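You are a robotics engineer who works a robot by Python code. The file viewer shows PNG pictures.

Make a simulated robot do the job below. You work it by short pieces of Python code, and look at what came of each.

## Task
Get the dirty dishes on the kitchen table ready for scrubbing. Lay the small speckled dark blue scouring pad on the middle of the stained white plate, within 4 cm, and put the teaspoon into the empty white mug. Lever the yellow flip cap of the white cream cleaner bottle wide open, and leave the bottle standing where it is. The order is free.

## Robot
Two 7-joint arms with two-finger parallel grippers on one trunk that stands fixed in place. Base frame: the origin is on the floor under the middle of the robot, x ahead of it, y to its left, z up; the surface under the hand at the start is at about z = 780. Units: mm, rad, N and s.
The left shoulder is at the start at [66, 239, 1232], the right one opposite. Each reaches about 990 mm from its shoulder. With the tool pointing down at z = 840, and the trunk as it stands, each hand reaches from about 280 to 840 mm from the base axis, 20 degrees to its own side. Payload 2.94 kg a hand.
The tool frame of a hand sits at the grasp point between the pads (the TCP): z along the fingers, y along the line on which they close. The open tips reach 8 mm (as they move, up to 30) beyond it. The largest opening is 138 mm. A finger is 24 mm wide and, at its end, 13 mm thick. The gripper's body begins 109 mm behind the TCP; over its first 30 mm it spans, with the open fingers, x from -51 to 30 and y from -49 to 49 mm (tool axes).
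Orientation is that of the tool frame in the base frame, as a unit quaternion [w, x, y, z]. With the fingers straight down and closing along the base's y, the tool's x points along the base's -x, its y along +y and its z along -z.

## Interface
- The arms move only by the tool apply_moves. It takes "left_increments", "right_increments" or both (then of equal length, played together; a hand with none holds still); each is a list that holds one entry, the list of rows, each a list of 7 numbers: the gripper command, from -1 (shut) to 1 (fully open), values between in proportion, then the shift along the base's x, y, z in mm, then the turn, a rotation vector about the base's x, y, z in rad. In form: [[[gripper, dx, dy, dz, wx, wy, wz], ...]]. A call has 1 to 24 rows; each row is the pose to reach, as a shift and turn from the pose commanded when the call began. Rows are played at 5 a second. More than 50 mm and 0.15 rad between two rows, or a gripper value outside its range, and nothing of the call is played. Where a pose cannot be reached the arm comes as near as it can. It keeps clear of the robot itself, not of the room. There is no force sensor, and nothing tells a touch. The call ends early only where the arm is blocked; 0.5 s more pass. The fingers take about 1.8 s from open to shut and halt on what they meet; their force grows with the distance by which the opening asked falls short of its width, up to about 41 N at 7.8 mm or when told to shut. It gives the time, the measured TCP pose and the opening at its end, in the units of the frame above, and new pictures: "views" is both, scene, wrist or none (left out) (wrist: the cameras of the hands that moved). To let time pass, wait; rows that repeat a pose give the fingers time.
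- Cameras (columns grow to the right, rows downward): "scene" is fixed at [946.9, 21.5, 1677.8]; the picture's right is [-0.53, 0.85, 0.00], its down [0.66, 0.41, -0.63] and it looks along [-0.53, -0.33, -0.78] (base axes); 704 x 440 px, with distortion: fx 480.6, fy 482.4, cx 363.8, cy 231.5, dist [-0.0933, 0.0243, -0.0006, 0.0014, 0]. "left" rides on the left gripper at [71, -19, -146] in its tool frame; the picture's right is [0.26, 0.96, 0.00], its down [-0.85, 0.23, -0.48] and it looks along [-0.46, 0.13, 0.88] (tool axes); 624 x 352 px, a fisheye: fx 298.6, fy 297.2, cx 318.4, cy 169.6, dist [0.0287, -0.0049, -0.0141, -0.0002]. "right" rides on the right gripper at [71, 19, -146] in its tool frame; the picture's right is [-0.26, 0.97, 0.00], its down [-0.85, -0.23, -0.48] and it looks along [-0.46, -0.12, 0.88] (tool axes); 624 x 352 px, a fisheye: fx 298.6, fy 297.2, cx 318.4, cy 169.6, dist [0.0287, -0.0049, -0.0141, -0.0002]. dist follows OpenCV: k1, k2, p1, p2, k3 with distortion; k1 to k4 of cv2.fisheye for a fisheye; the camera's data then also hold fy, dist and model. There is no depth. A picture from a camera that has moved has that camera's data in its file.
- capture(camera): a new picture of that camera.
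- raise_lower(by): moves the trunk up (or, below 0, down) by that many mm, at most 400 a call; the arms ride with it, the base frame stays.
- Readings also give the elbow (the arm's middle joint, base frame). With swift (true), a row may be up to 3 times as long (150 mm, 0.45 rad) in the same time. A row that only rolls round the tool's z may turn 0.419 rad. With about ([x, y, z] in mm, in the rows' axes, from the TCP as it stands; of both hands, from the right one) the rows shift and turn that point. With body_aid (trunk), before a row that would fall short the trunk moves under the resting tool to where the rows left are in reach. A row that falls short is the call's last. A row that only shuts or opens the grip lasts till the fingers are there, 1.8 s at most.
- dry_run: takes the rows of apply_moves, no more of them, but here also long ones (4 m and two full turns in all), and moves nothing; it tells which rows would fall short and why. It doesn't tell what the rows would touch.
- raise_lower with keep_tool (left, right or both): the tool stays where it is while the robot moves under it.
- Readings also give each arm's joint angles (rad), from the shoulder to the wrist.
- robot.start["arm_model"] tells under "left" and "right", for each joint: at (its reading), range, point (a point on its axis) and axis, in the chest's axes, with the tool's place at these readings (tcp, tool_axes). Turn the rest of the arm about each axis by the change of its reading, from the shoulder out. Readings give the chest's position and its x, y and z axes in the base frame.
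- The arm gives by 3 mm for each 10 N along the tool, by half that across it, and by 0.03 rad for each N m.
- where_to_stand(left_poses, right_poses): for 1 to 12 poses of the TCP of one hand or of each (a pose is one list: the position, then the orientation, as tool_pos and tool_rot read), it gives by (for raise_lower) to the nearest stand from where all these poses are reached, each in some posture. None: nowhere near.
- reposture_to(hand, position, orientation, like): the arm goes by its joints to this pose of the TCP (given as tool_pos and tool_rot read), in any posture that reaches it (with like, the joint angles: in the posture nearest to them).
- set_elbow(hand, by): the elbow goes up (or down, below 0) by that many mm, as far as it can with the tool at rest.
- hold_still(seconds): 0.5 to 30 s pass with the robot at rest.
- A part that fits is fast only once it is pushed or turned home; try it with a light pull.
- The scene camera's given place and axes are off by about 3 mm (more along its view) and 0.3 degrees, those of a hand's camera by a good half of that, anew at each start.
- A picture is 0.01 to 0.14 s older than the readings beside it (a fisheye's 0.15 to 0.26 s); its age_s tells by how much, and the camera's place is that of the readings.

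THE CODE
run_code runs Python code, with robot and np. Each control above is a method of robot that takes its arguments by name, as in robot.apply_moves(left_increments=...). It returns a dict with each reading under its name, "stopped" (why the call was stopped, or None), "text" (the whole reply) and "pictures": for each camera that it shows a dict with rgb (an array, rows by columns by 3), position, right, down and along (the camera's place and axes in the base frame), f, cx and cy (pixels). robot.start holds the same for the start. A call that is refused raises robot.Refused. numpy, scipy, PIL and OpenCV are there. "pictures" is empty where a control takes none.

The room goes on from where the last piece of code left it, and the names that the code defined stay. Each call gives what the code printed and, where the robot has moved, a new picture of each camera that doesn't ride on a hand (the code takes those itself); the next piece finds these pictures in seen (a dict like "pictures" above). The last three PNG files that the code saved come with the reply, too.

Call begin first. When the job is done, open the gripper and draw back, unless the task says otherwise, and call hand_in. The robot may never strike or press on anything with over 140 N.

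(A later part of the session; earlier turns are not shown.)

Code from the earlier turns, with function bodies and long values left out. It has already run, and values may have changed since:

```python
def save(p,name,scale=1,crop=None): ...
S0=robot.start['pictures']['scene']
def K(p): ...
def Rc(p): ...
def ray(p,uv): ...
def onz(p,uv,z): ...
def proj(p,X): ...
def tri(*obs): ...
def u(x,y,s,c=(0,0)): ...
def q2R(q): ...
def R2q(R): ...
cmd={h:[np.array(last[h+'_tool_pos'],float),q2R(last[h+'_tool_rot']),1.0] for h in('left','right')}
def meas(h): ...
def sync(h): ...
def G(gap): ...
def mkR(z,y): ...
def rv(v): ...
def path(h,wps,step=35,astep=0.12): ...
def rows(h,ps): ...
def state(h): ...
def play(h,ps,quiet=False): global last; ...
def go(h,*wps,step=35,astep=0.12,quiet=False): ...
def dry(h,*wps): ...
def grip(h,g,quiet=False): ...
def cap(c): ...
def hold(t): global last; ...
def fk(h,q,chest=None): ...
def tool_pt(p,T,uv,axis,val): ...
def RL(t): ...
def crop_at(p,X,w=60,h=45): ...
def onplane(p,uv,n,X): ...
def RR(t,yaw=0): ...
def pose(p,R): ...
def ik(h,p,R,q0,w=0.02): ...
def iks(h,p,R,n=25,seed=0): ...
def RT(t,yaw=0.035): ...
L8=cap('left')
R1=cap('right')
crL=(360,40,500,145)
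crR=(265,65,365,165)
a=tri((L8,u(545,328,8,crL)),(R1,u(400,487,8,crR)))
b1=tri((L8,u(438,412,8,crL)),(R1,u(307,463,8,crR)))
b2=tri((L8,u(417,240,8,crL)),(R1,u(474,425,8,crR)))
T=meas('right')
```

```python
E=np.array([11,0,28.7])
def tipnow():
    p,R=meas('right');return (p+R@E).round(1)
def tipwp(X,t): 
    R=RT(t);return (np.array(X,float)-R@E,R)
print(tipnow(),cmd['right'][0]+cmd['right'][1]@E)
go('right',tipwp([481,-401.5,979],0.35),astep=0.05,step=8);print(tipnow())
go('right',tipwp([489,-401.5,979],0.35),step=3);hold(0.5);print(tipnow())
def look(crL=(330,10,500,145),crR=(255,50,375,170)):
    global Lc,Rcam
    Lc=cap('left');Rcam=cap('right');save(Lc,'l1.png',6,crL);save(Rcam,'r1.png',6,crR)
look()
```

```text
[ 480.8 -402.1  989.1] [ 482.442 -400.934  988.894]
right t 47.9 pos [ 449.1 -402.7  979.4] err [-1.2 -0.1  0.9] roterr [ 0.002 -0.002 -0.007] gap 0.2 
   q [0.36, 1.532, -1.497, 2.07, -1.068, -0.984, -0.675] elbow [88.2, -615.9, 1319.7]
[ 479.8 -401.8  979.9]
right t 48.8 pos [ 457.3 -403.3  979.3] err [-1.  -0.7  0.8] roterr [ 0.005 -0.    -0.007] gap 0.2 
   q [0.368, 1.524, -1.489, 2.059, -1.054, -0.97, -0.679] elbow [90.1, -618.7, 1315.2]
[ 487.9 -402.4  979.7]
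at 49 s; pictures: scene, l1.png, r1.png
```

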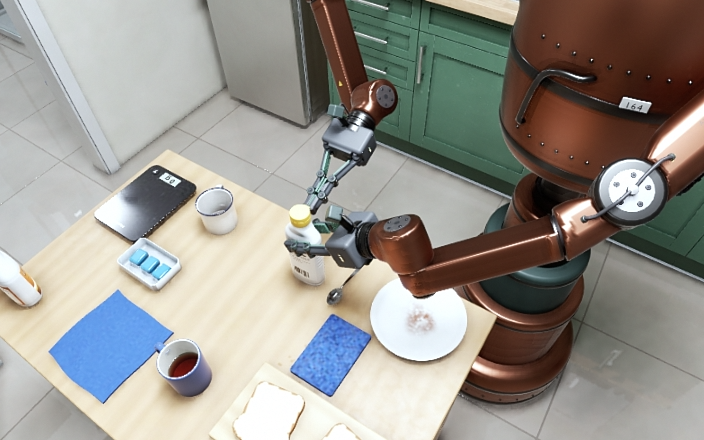

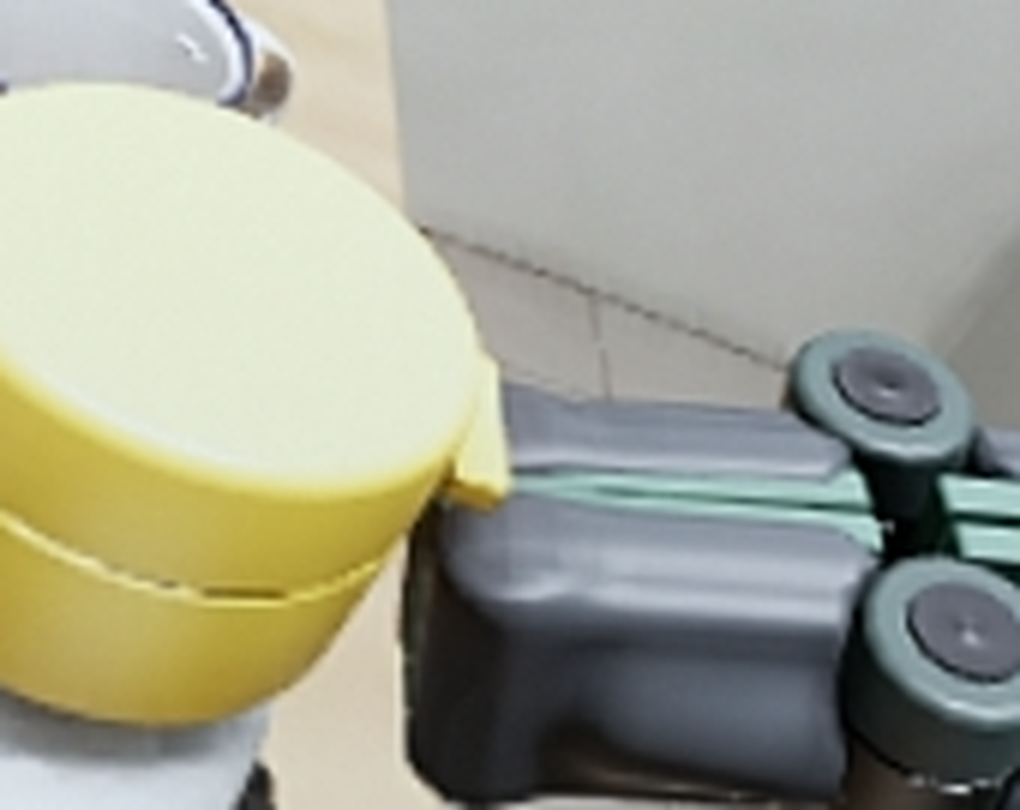

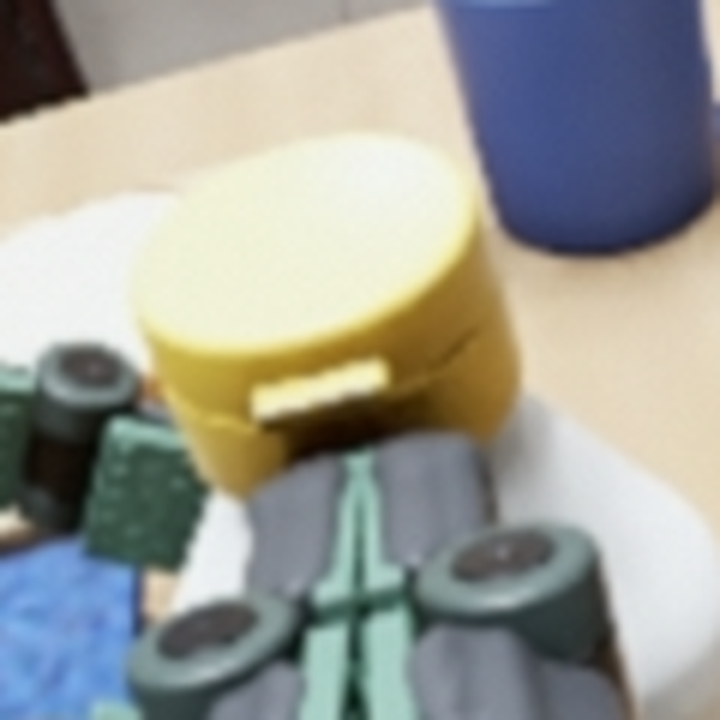

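```python
go('right',tipwp([491.6,-401.2,979.5],0.35),step=1.5);print(tipnow())
go('right',tipwp([491.8,-401.2,986],0.35),tipwp([492.6,-401.2,992],0.35),step=1.5);hold(0.5);print(tipnow());state('left')
look()
```

```text
right t 50.1 pos [ 461.  -402.4  977.9] err [ 0.1 -0.1 -1.1] roterr [ 0.002 -0.002 -0.007] gap 0.2 
   q [0.374, 1.52, -1.487, 2.056, -1.047, -0.967, -0.684] elbow [91.3, -616.3, 1315.7]
[ 491.7 -401.5  978.4]
right t 52.3 pos [ 461.2 -402.6  991.5] err [-0.7 -0.3 -0. ] roterr [ 0.002 -0.002 -0.007] gap 0.2 
   q [0.379, 1.548, -1.478, 2.087, -1.031, -0.96, -0.695] elbow [87.0, -621.1, 1324.1]
[ 492.  -401.8  992.1]
left t 52.8 pos [ 510.3 -394.9  922.8] err [ 0.8 -0.9  2.3] roterr [0.002 0.002 0.004] gap 44.3 
   q [1.033, -0.18, -1.283, 0.55, -0.956, 0.552, -1.438] elbow [319.0, 101.0, 1152.2]
at 53 s; pictures: scene, l1.png, r1.png
```

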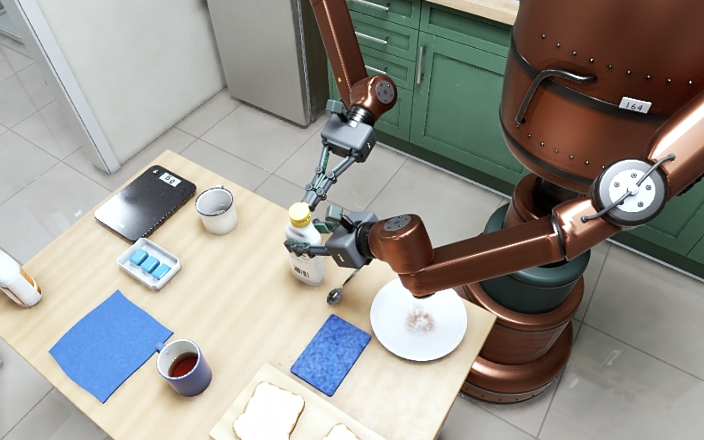

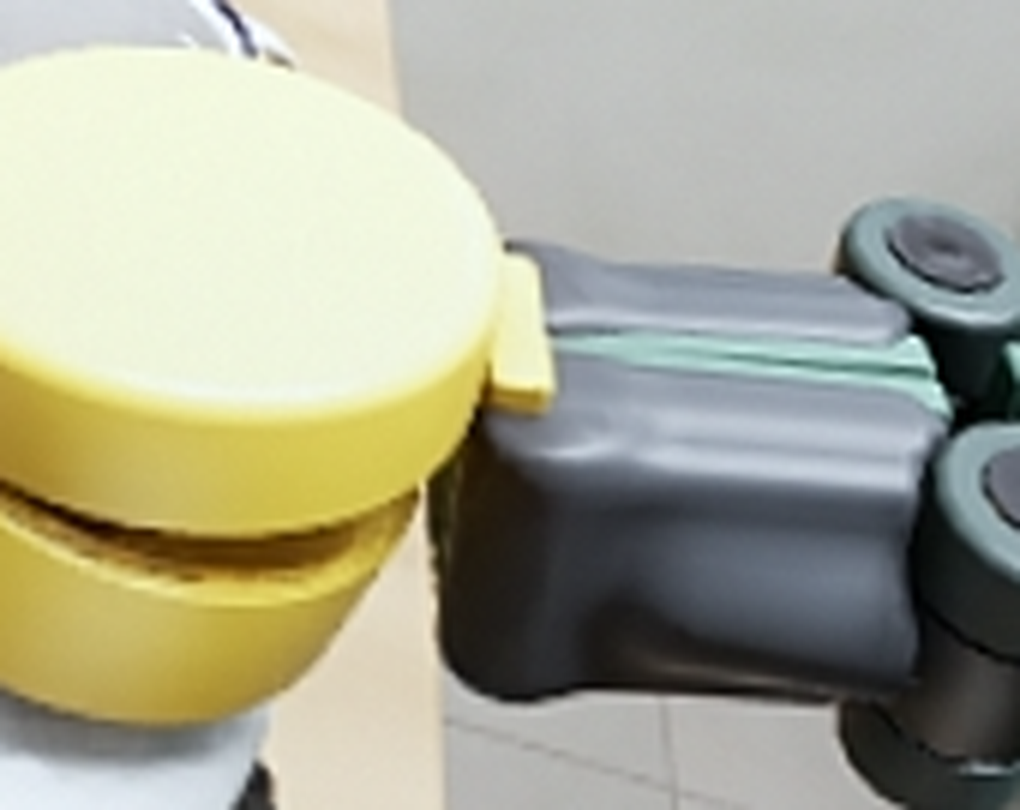

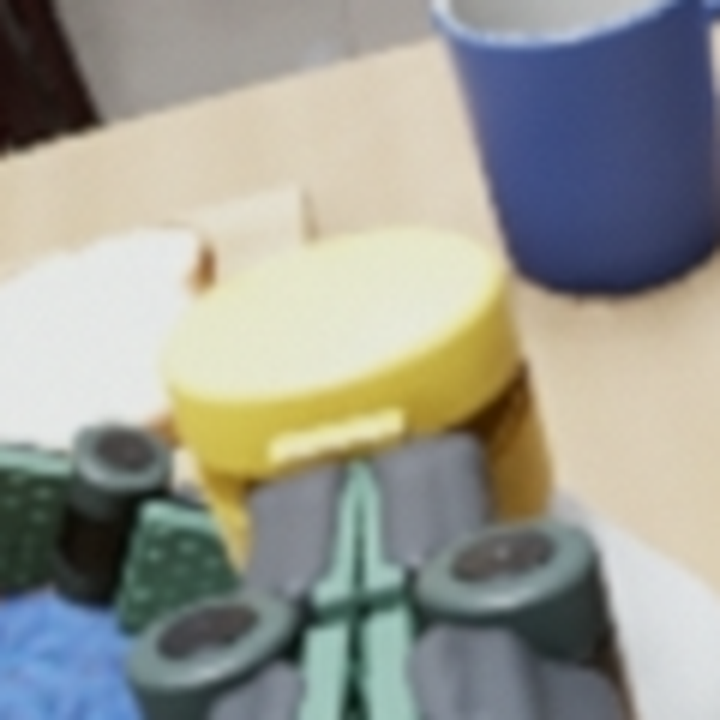

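```python
H=np.array([530.5,-401.0,981.])
def arc(a,r): a=np.radians(a);return H+[-r*np.cos(a),0,r*np.sin(a)]
go('right',*[tipwp(arc(a,39.6),0.35) for a in range(20,56,4)],step=4);hold(0.5);print(tipnow());state('left')
look((280,0,500,160),(245,40,385,180))
```

```text
right t 54.9 pos [ 475.6 -401.8 1011.6] err [ 0.2  0.3 -0.1] roterr [ 0.004 -0.002 -0.006] gap 0.2 
   q [0.407, 1.578, -1.456, 2.119, -0.981, -0.93, -0.721] elbow [90.8, -622.7, 1337.1]
[ 506.3 -401.1 1012.2]
left t 55.5 pos [ 510.4 -394.8  922.7] err [ 0.9 -0.8  2.2] roterr [0.003 0.001 0.004] gap 44.3 
   q [1.031, -0.18, -1.283, 0.55, -0.956, 0.552, -1.438] elbow [319.0, 101.0, 1152.2]
at 55 s; pictures: scene, l1.png, r1.png
```

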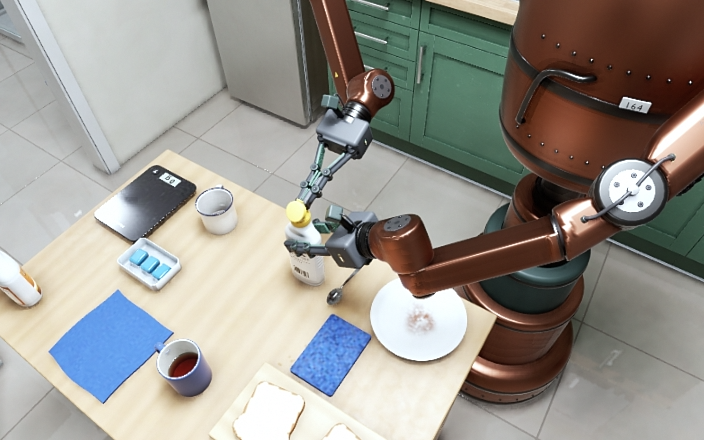

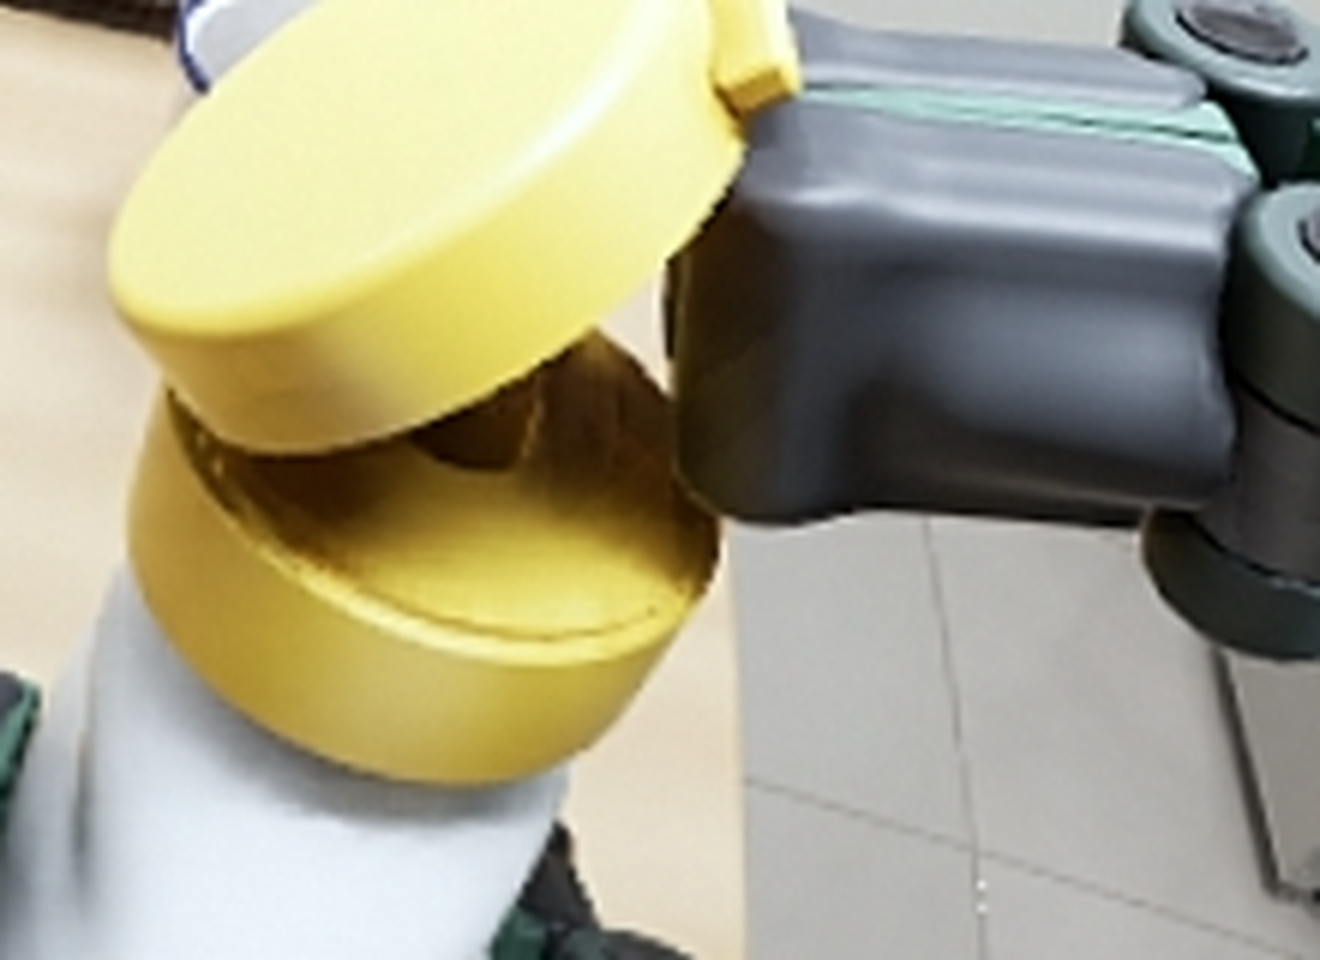

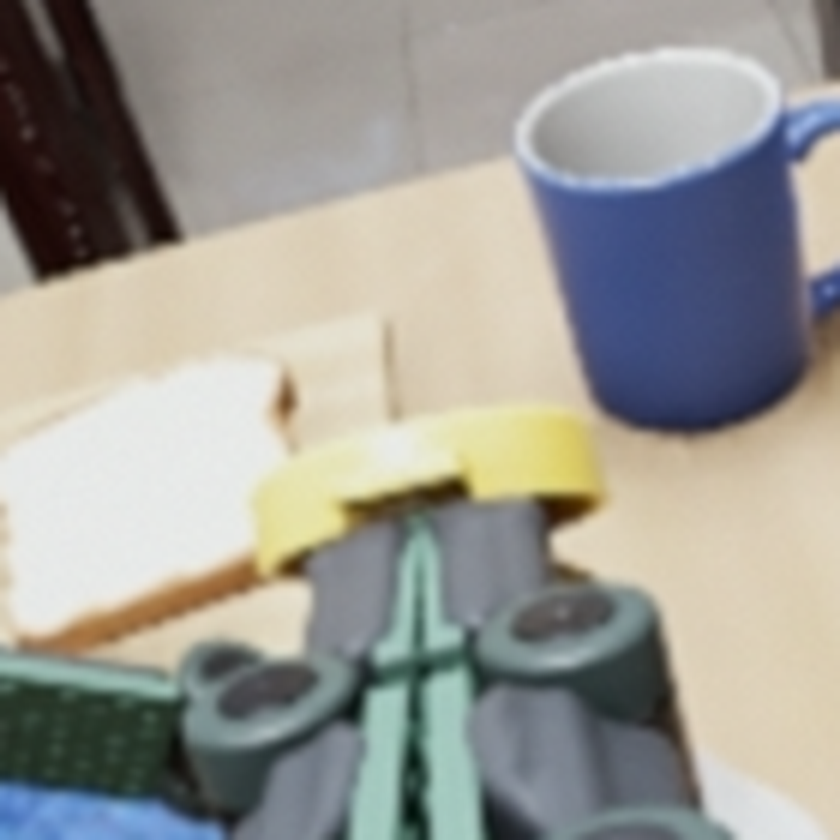

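```python
go('right',*[tipwp(arc(a,39.6),0.35) for a in range(58,75,5)],tipwp([530,-401,1021],0.35),tipwp([544,-401,1021],0.35),step=4);hold(0.5);print(tipnow());state('left')
look((220,0,460,160),(225,40,405,200))
save(cap('scene'),'s.png',8,(260,150,370,250))
```

```text
right t 58.2 pos [ 514.4 -402.1 1021. ] err [ 1.1 -0.   0.5] roterr [ 0.002 -0.    -0.007] gap 0.2 
   q [0.464, 1.552, -1.421, 2.077, -0.897, -0.864, -0.761] elbow [104.9, -616.5, 1334.2]
[ 545.  -401.1 1021.7]
left t 58.8 pos [ 510.4 -394.8  922.7] err [ 0.9 -0.8  2.2] roterr [0.003 0.001 0.004] gap 44.3 
   q [1.033, -0.18, -1.283, 0.55, -0.956, 0.552, -1.438] elbow [317.7, 100.3, 1150.7]
at 59 s; pictures: scene, l1.png, r1.png, s.png
```

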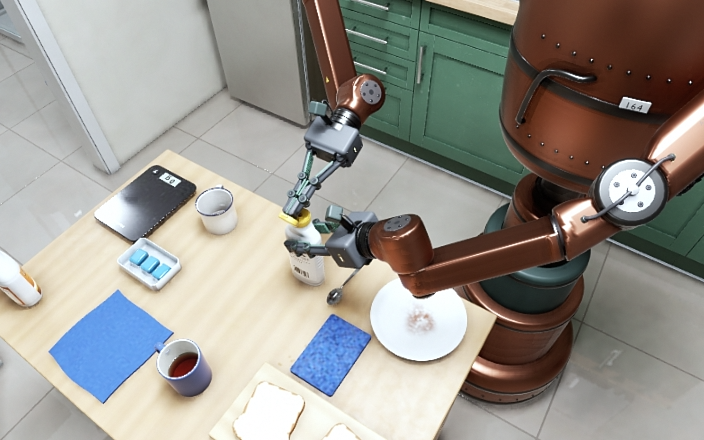

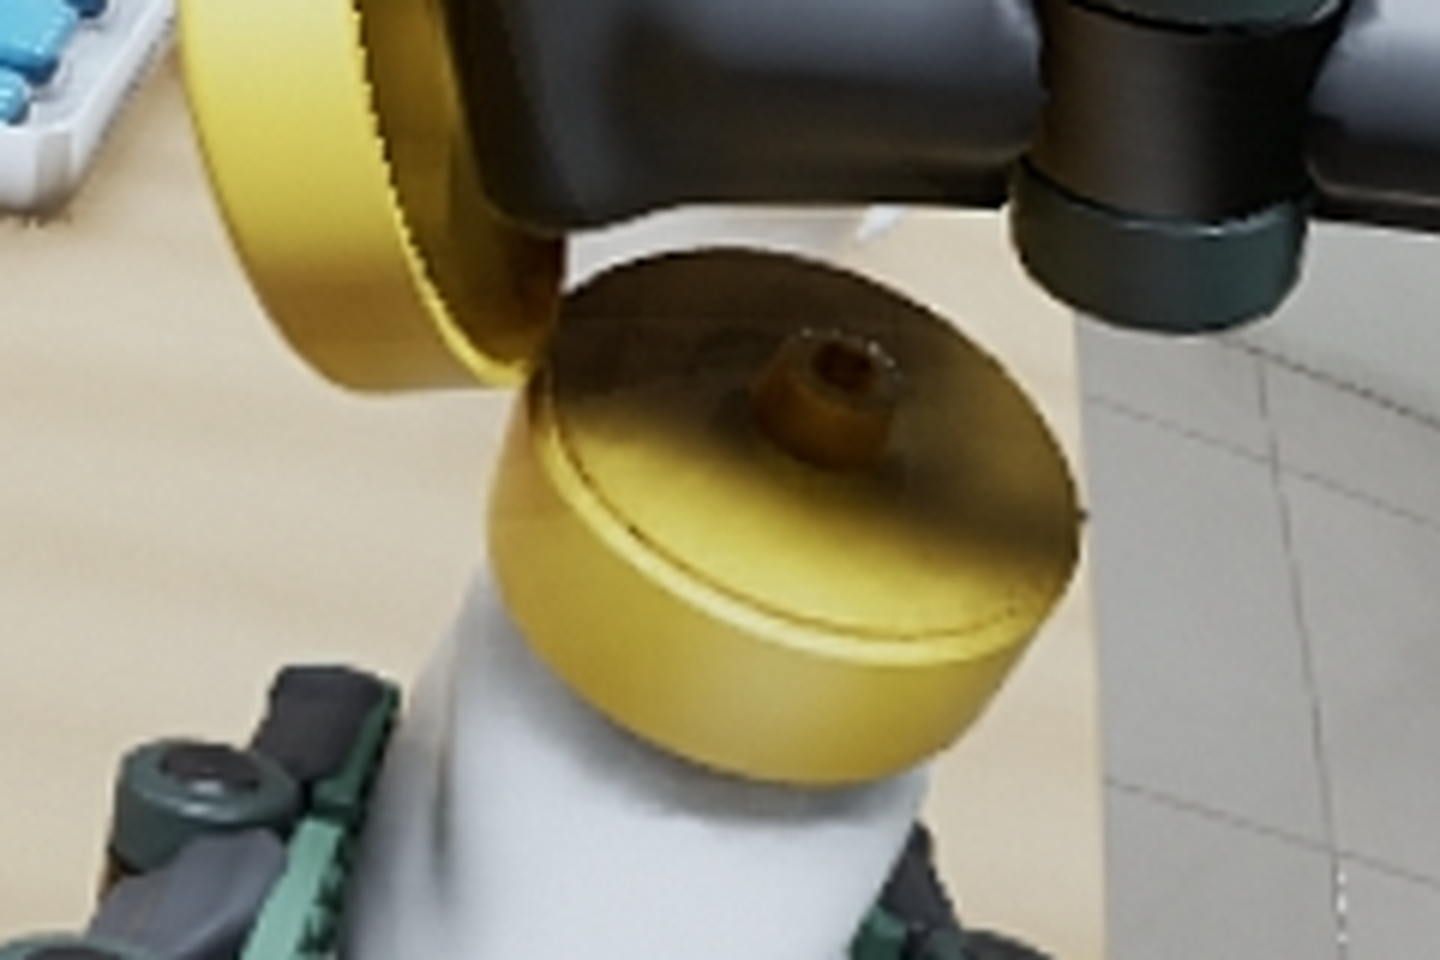

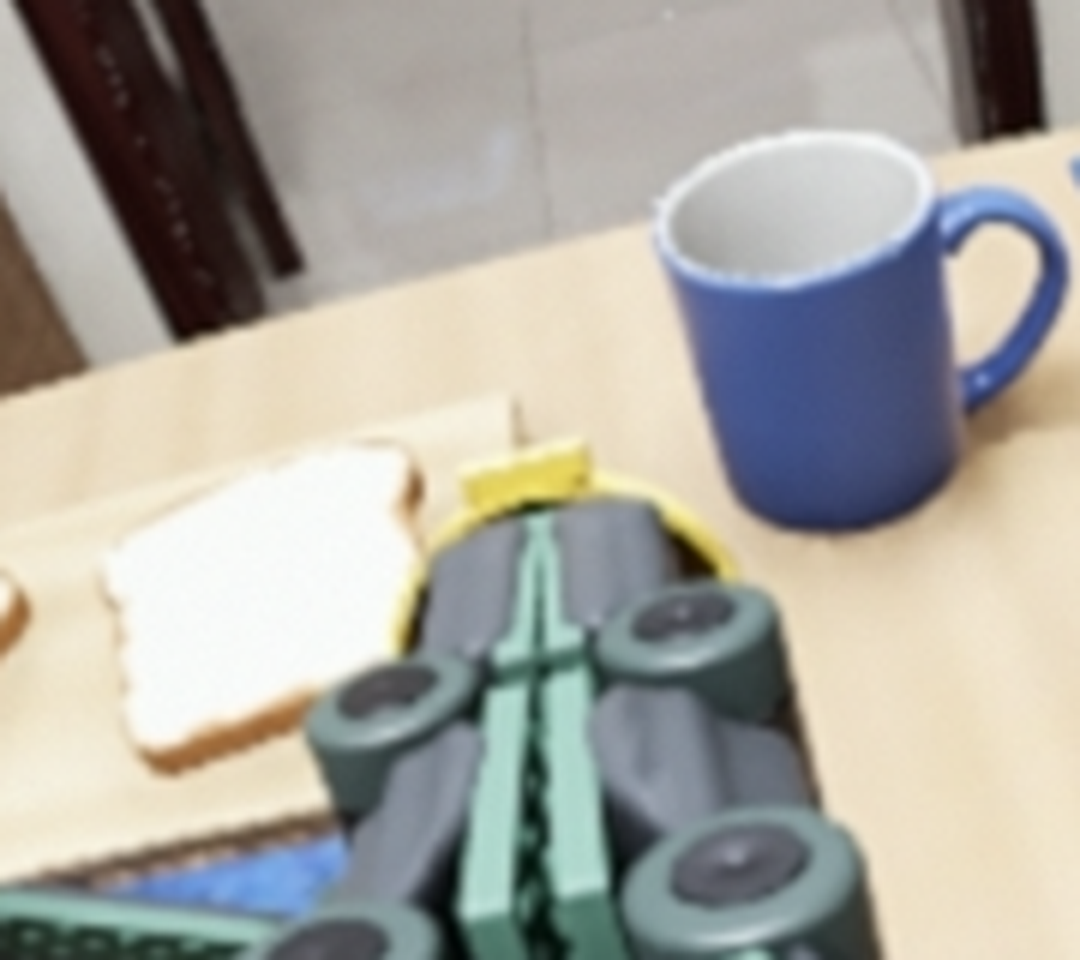

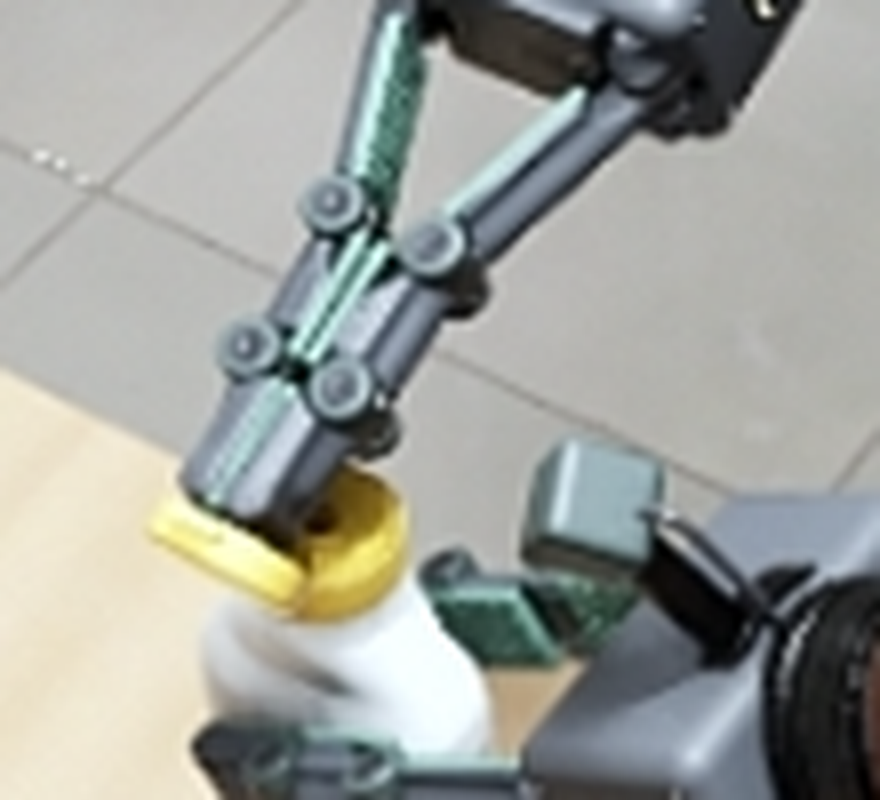

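```python
ims=[]
def Bwp(a,r=23): return tipwp(arc(a,r)+[8,0,21.6],0.35)
for a in(120,130):
    go('right',Bwp(a),step=2);hold(0.5);print(tipnow());state('left');ims.append(cap('left')['rgb'][0:160,200:440])
save({'rgb':np.vstack(ims)},'l1.png',4)
save(cap('scene'),'s.png',8,(260,150,370,250))
```

```text
right t 60.1 pos [ 520.  -402.  1023.7] err [0.7 0.1 1.7] roterr [ 0.002 -0.002 -0.007] gap 0.2 
   q [0.475, 1.546, -1.415, 2.07, -0.883, -0.855, -0.77] elbow [108.2, -615.0, 1332.3]
[ 550.8 -400.9 1024.2]
left t 60.6 pos [ 510.4 -394.8  922.7] err [ 0.9 -0.8  2.2] roterr [0.003 0.001 0.004] gap 44.3 
   q [1.033, -0.18, -1.283, 0.55, -0.956, 0.552, -1.438] elbow [317.7, 100.3, 1150.7]
right t 61.5 pos [ 523.  -402.2 1021.1] err [ 0.4 -0.1  1.4] roterr [ 0.002 -0.002 -0.007] gap 0.2 
   q [0.476, 1.538, -1.414, 2.058, -0.883, -0.85, -0.77] elbow [109.4, -613.4, 1331.3]
[ 553.8 -401.3 1021.7]
left t 62.0 pos [ 510.4 -394.8  922.7] err [ 0.9 -0.8  2.2] roterr [0.003 0.001 0.004] gap 44.3 
   q [1.033, -0.18, -1.283, 0.55, -0.956, 0.552, -1.438] elbow [317.7, 100.3, 1150.7]
at 62 s; pictures: scene, l1.png, s.png
```

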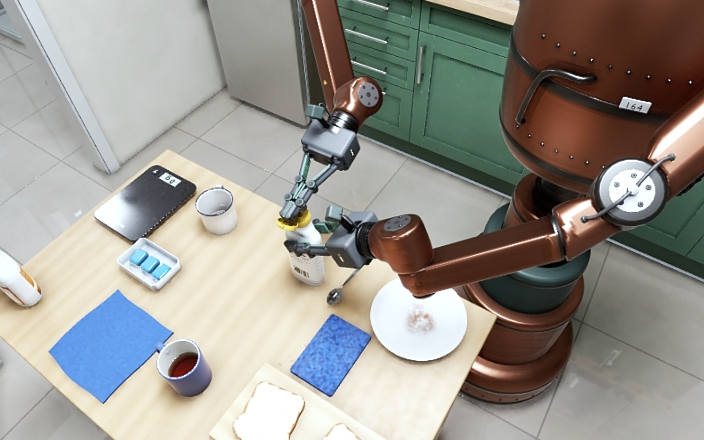

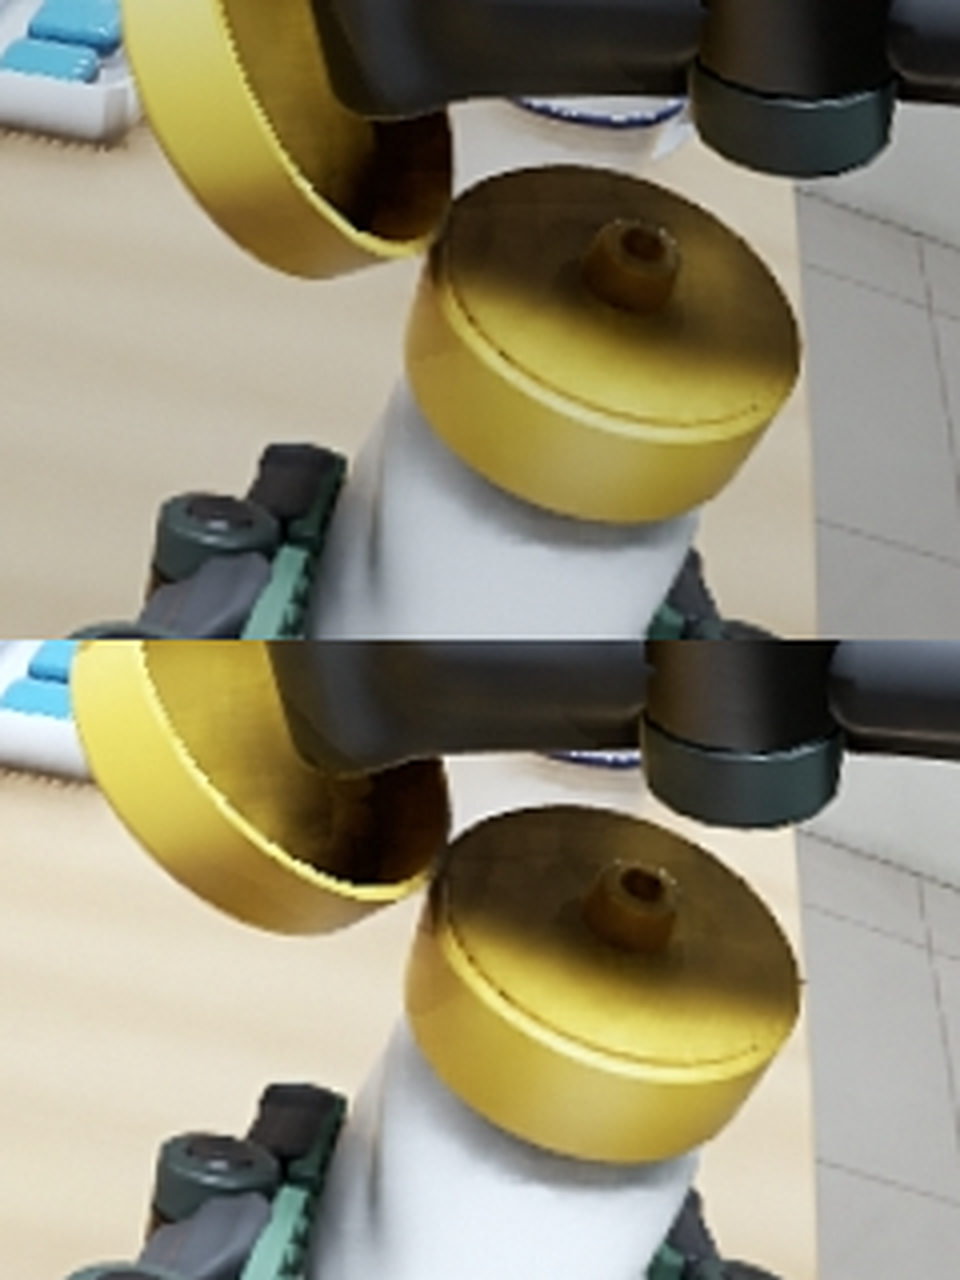

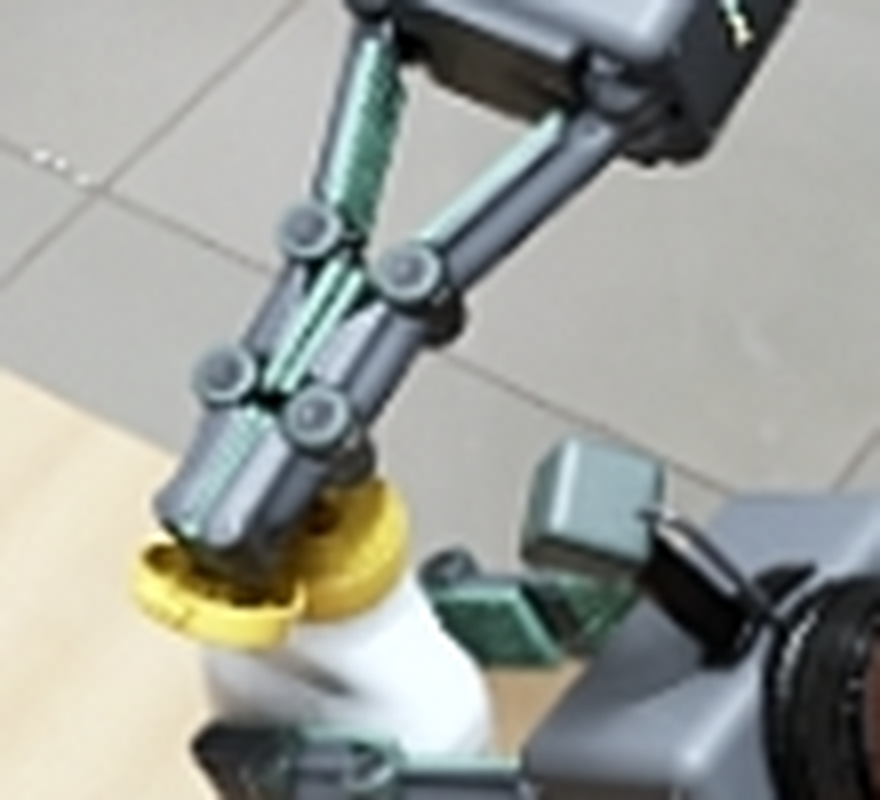

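```python
ims=[]
for a in(138,146):
    go('right',Bwp(a),step=2);hold(0.5);print(tipnow());state('left');ims.append(cap('left')['rgb'][0:160,200:440])
save({'rgb':np.vstack(ims)},'l1.png',4)
save(cap('scene'),'s.png',8,(260,150,370,250))
```

```text
right t 62.9 pos [ 524.1 -402.2 1017.1] err [-0.8 -0.1 -0.4] roterr [ 0.004 -0.002 -0.006] gap 0.2 
   q [0.478, 1.531, -1.412, 2.049, -0.883, -0.848, -0.77] elbow [109.4, -614.6, 1328.8]
[ 554.7 -401.6 1017.6]
left t 63.4 pos [ 510.5 -394.9  922.7] err [ 1.  -0.9  2.2] roterr [0.004 0.002 0.004] gap 44.3 
   q [1.033, -0.182, -1.283, 0.546, -0.956, 0.553, -1.438] elbow [318.5, 101.6, 1153.0]
right t 64.2 pos [ 525.8 -400.9 1018. ] err [-1.1  1.2  3. ] roterr [ 0.004 -0.007 -0.005] gap 0.2 
   q [0.478, 1.525, -1.41, 2.044, -0.887, -0.848, -0.768] elbow [112.2, -612.3, 1325.9]
[ 556.6 -400.1 1018.7]
left t 64.7 pos [ 510.3 -394.2  921.3] err [ 0.8 -0.2  0.8] roterr [0.002 0.008 0.003] gap 44.3 
   q [1.033, -0.185, -1.278, 0.538, -0.951, 0.559, -1.443] elbow [316.7, 98.3, 1151.3]
at 65 s; pictures: scene, l1.png, s.png
```

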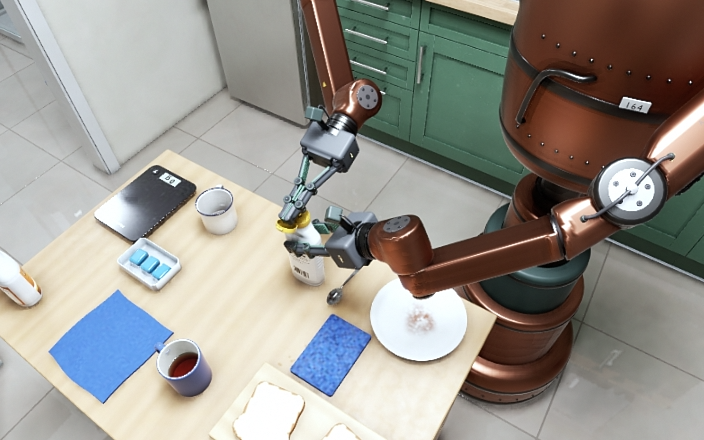

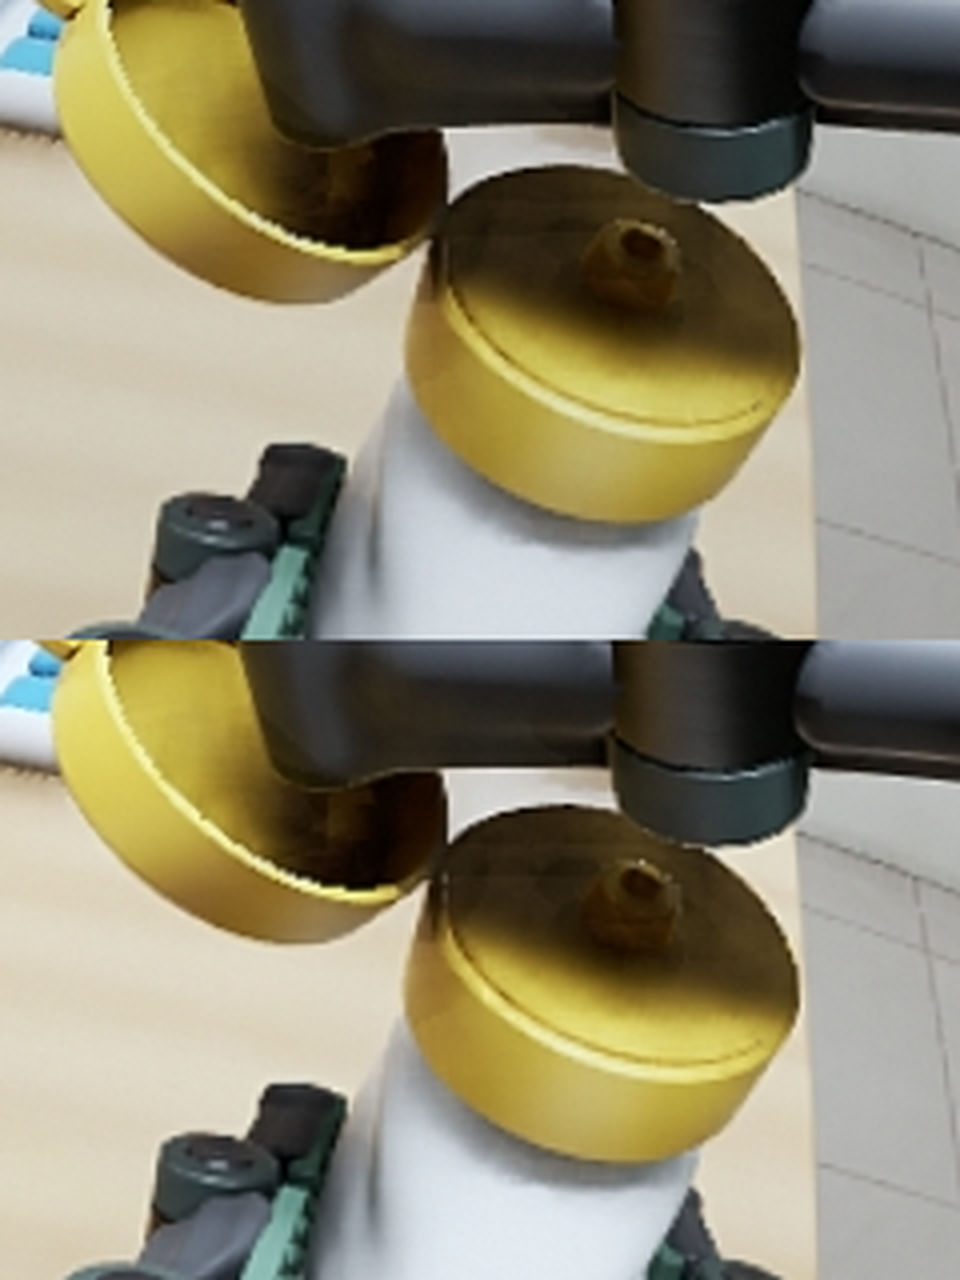

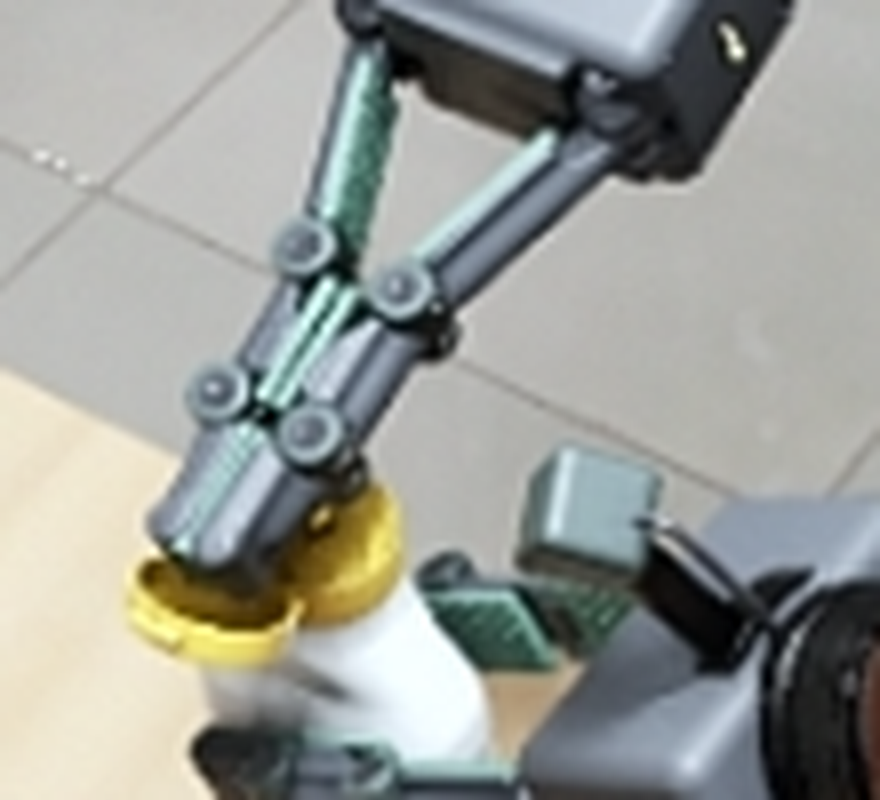

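```python
go('right',tipwp([548,-401,1028],0.35),tipwp([520,-401,1045],0.35),step=6)
go('right',tipwp([490,-440,1070],0.5),step=20)
hold(2);L9=cap('left');state('left');save(L9,'l1.png',2)
save(cap('scene'),'s.png',8,(260,180,370,300))
```

```text
right t 66.9 pos [ 488.5 -401.7 1043. ] err [-0.8  0.4 -1.5] roterr [ 0.002  0.001 -0.007] gap 0.2 
   q [0.431, 1.634, -1.41, 2.175, -0.906, -0.89, -0.761] elbow [86.0, -620.3, 1359.0]
right t 68.0 pos [ 461.3 -440.6 1073.9] err [ 1.7  0.5 -0.2] roterr [ 0.001 -0.004 -0.009] gap 0.2 
   q [0.44, 1.881, -1.391, 2.262, -0.838, -0.682, -0.689] elbow [52.9, -614.8, 1445.7]
left t 70.0 pos [ 509.8 -393.9  923.4] err [0.3 0.1 2.9] roterr [0.003 0.001 0.004] gap 44.3 
   q [1.031, -0.18, -1.281, 0.55, -0.956, 0.552, -1.44] elbow [319.3, 102.5, 1152.5]
at 70 s; pictures: scene, l1.png, s.png
```

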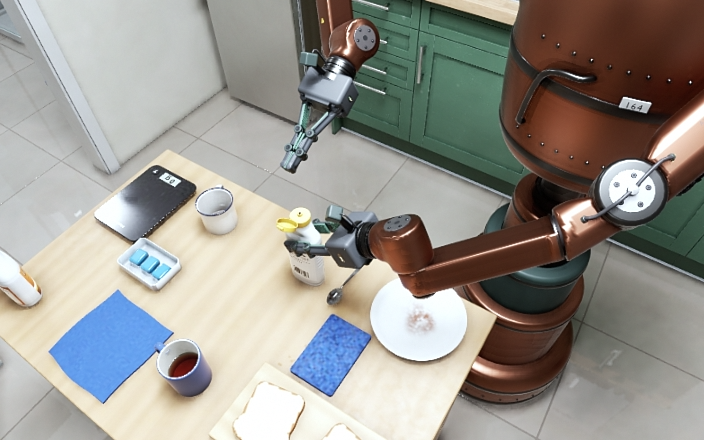

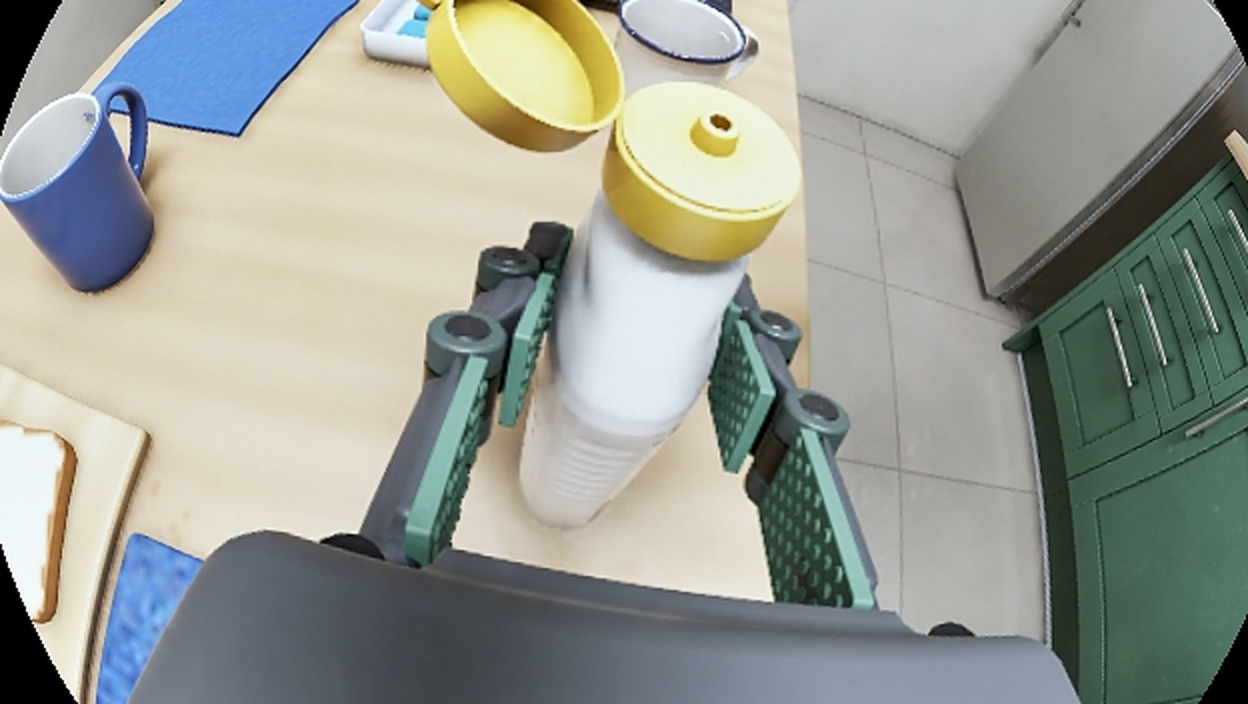

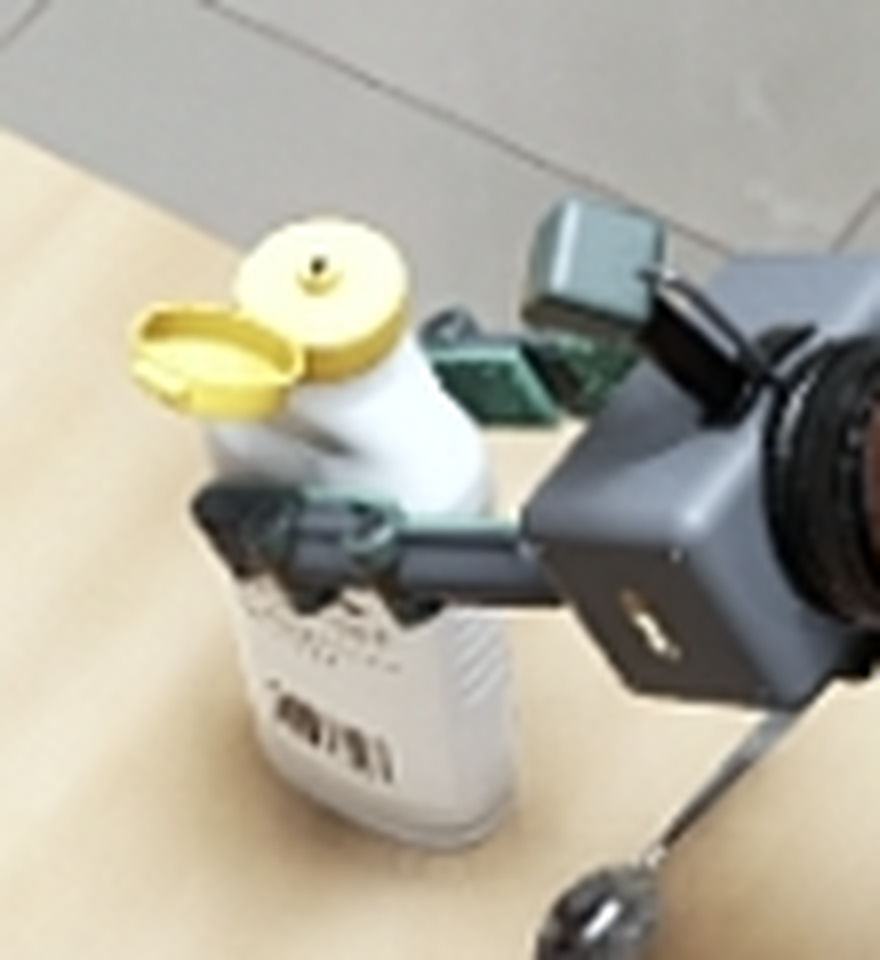

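```python
play('left',[(cmd['left'][0],cmd['left'][1],G(g)) for g in(42,45,48,52,58,70,85,100,100)])
go('left',([509,-300,935],),([509,-250,960],RL(0.6),1.0),step=20)
hold(0.5);L10=cap('left');save(L10,'l1.png',2)
a=cap('scene');save({'rgb':np.hstack([S0['rgb'][190:320,260:380],a['rgb'][190:320,260:380]])},'s.png',6)
```

```text
left t 73.2 pos [ 509.5 -394.2  923.1] err [ 0.  -0.2  2.6] roterr [-0.001 -0.001  0.002] gap 100.4 
   q [1.028, -0.182, -1.279, 0.55, -0.956, 0.55, -1.447] elbow [318.9, 100.9, 1149.8]
left t 75.4 pos [ 509.8 -250.7  960.8] err [ 0.8 -0.7  0.8] roterr [ 0.002 -0.002  0.004] gap 138.1 
   q [1.063, 0.311, -1.396, 1.182, -1.11, 0.482, -1.082] elbow [372.7, 270.8, 1182.2]
at 76 s; pictures: scene, l1.png, s.png
```

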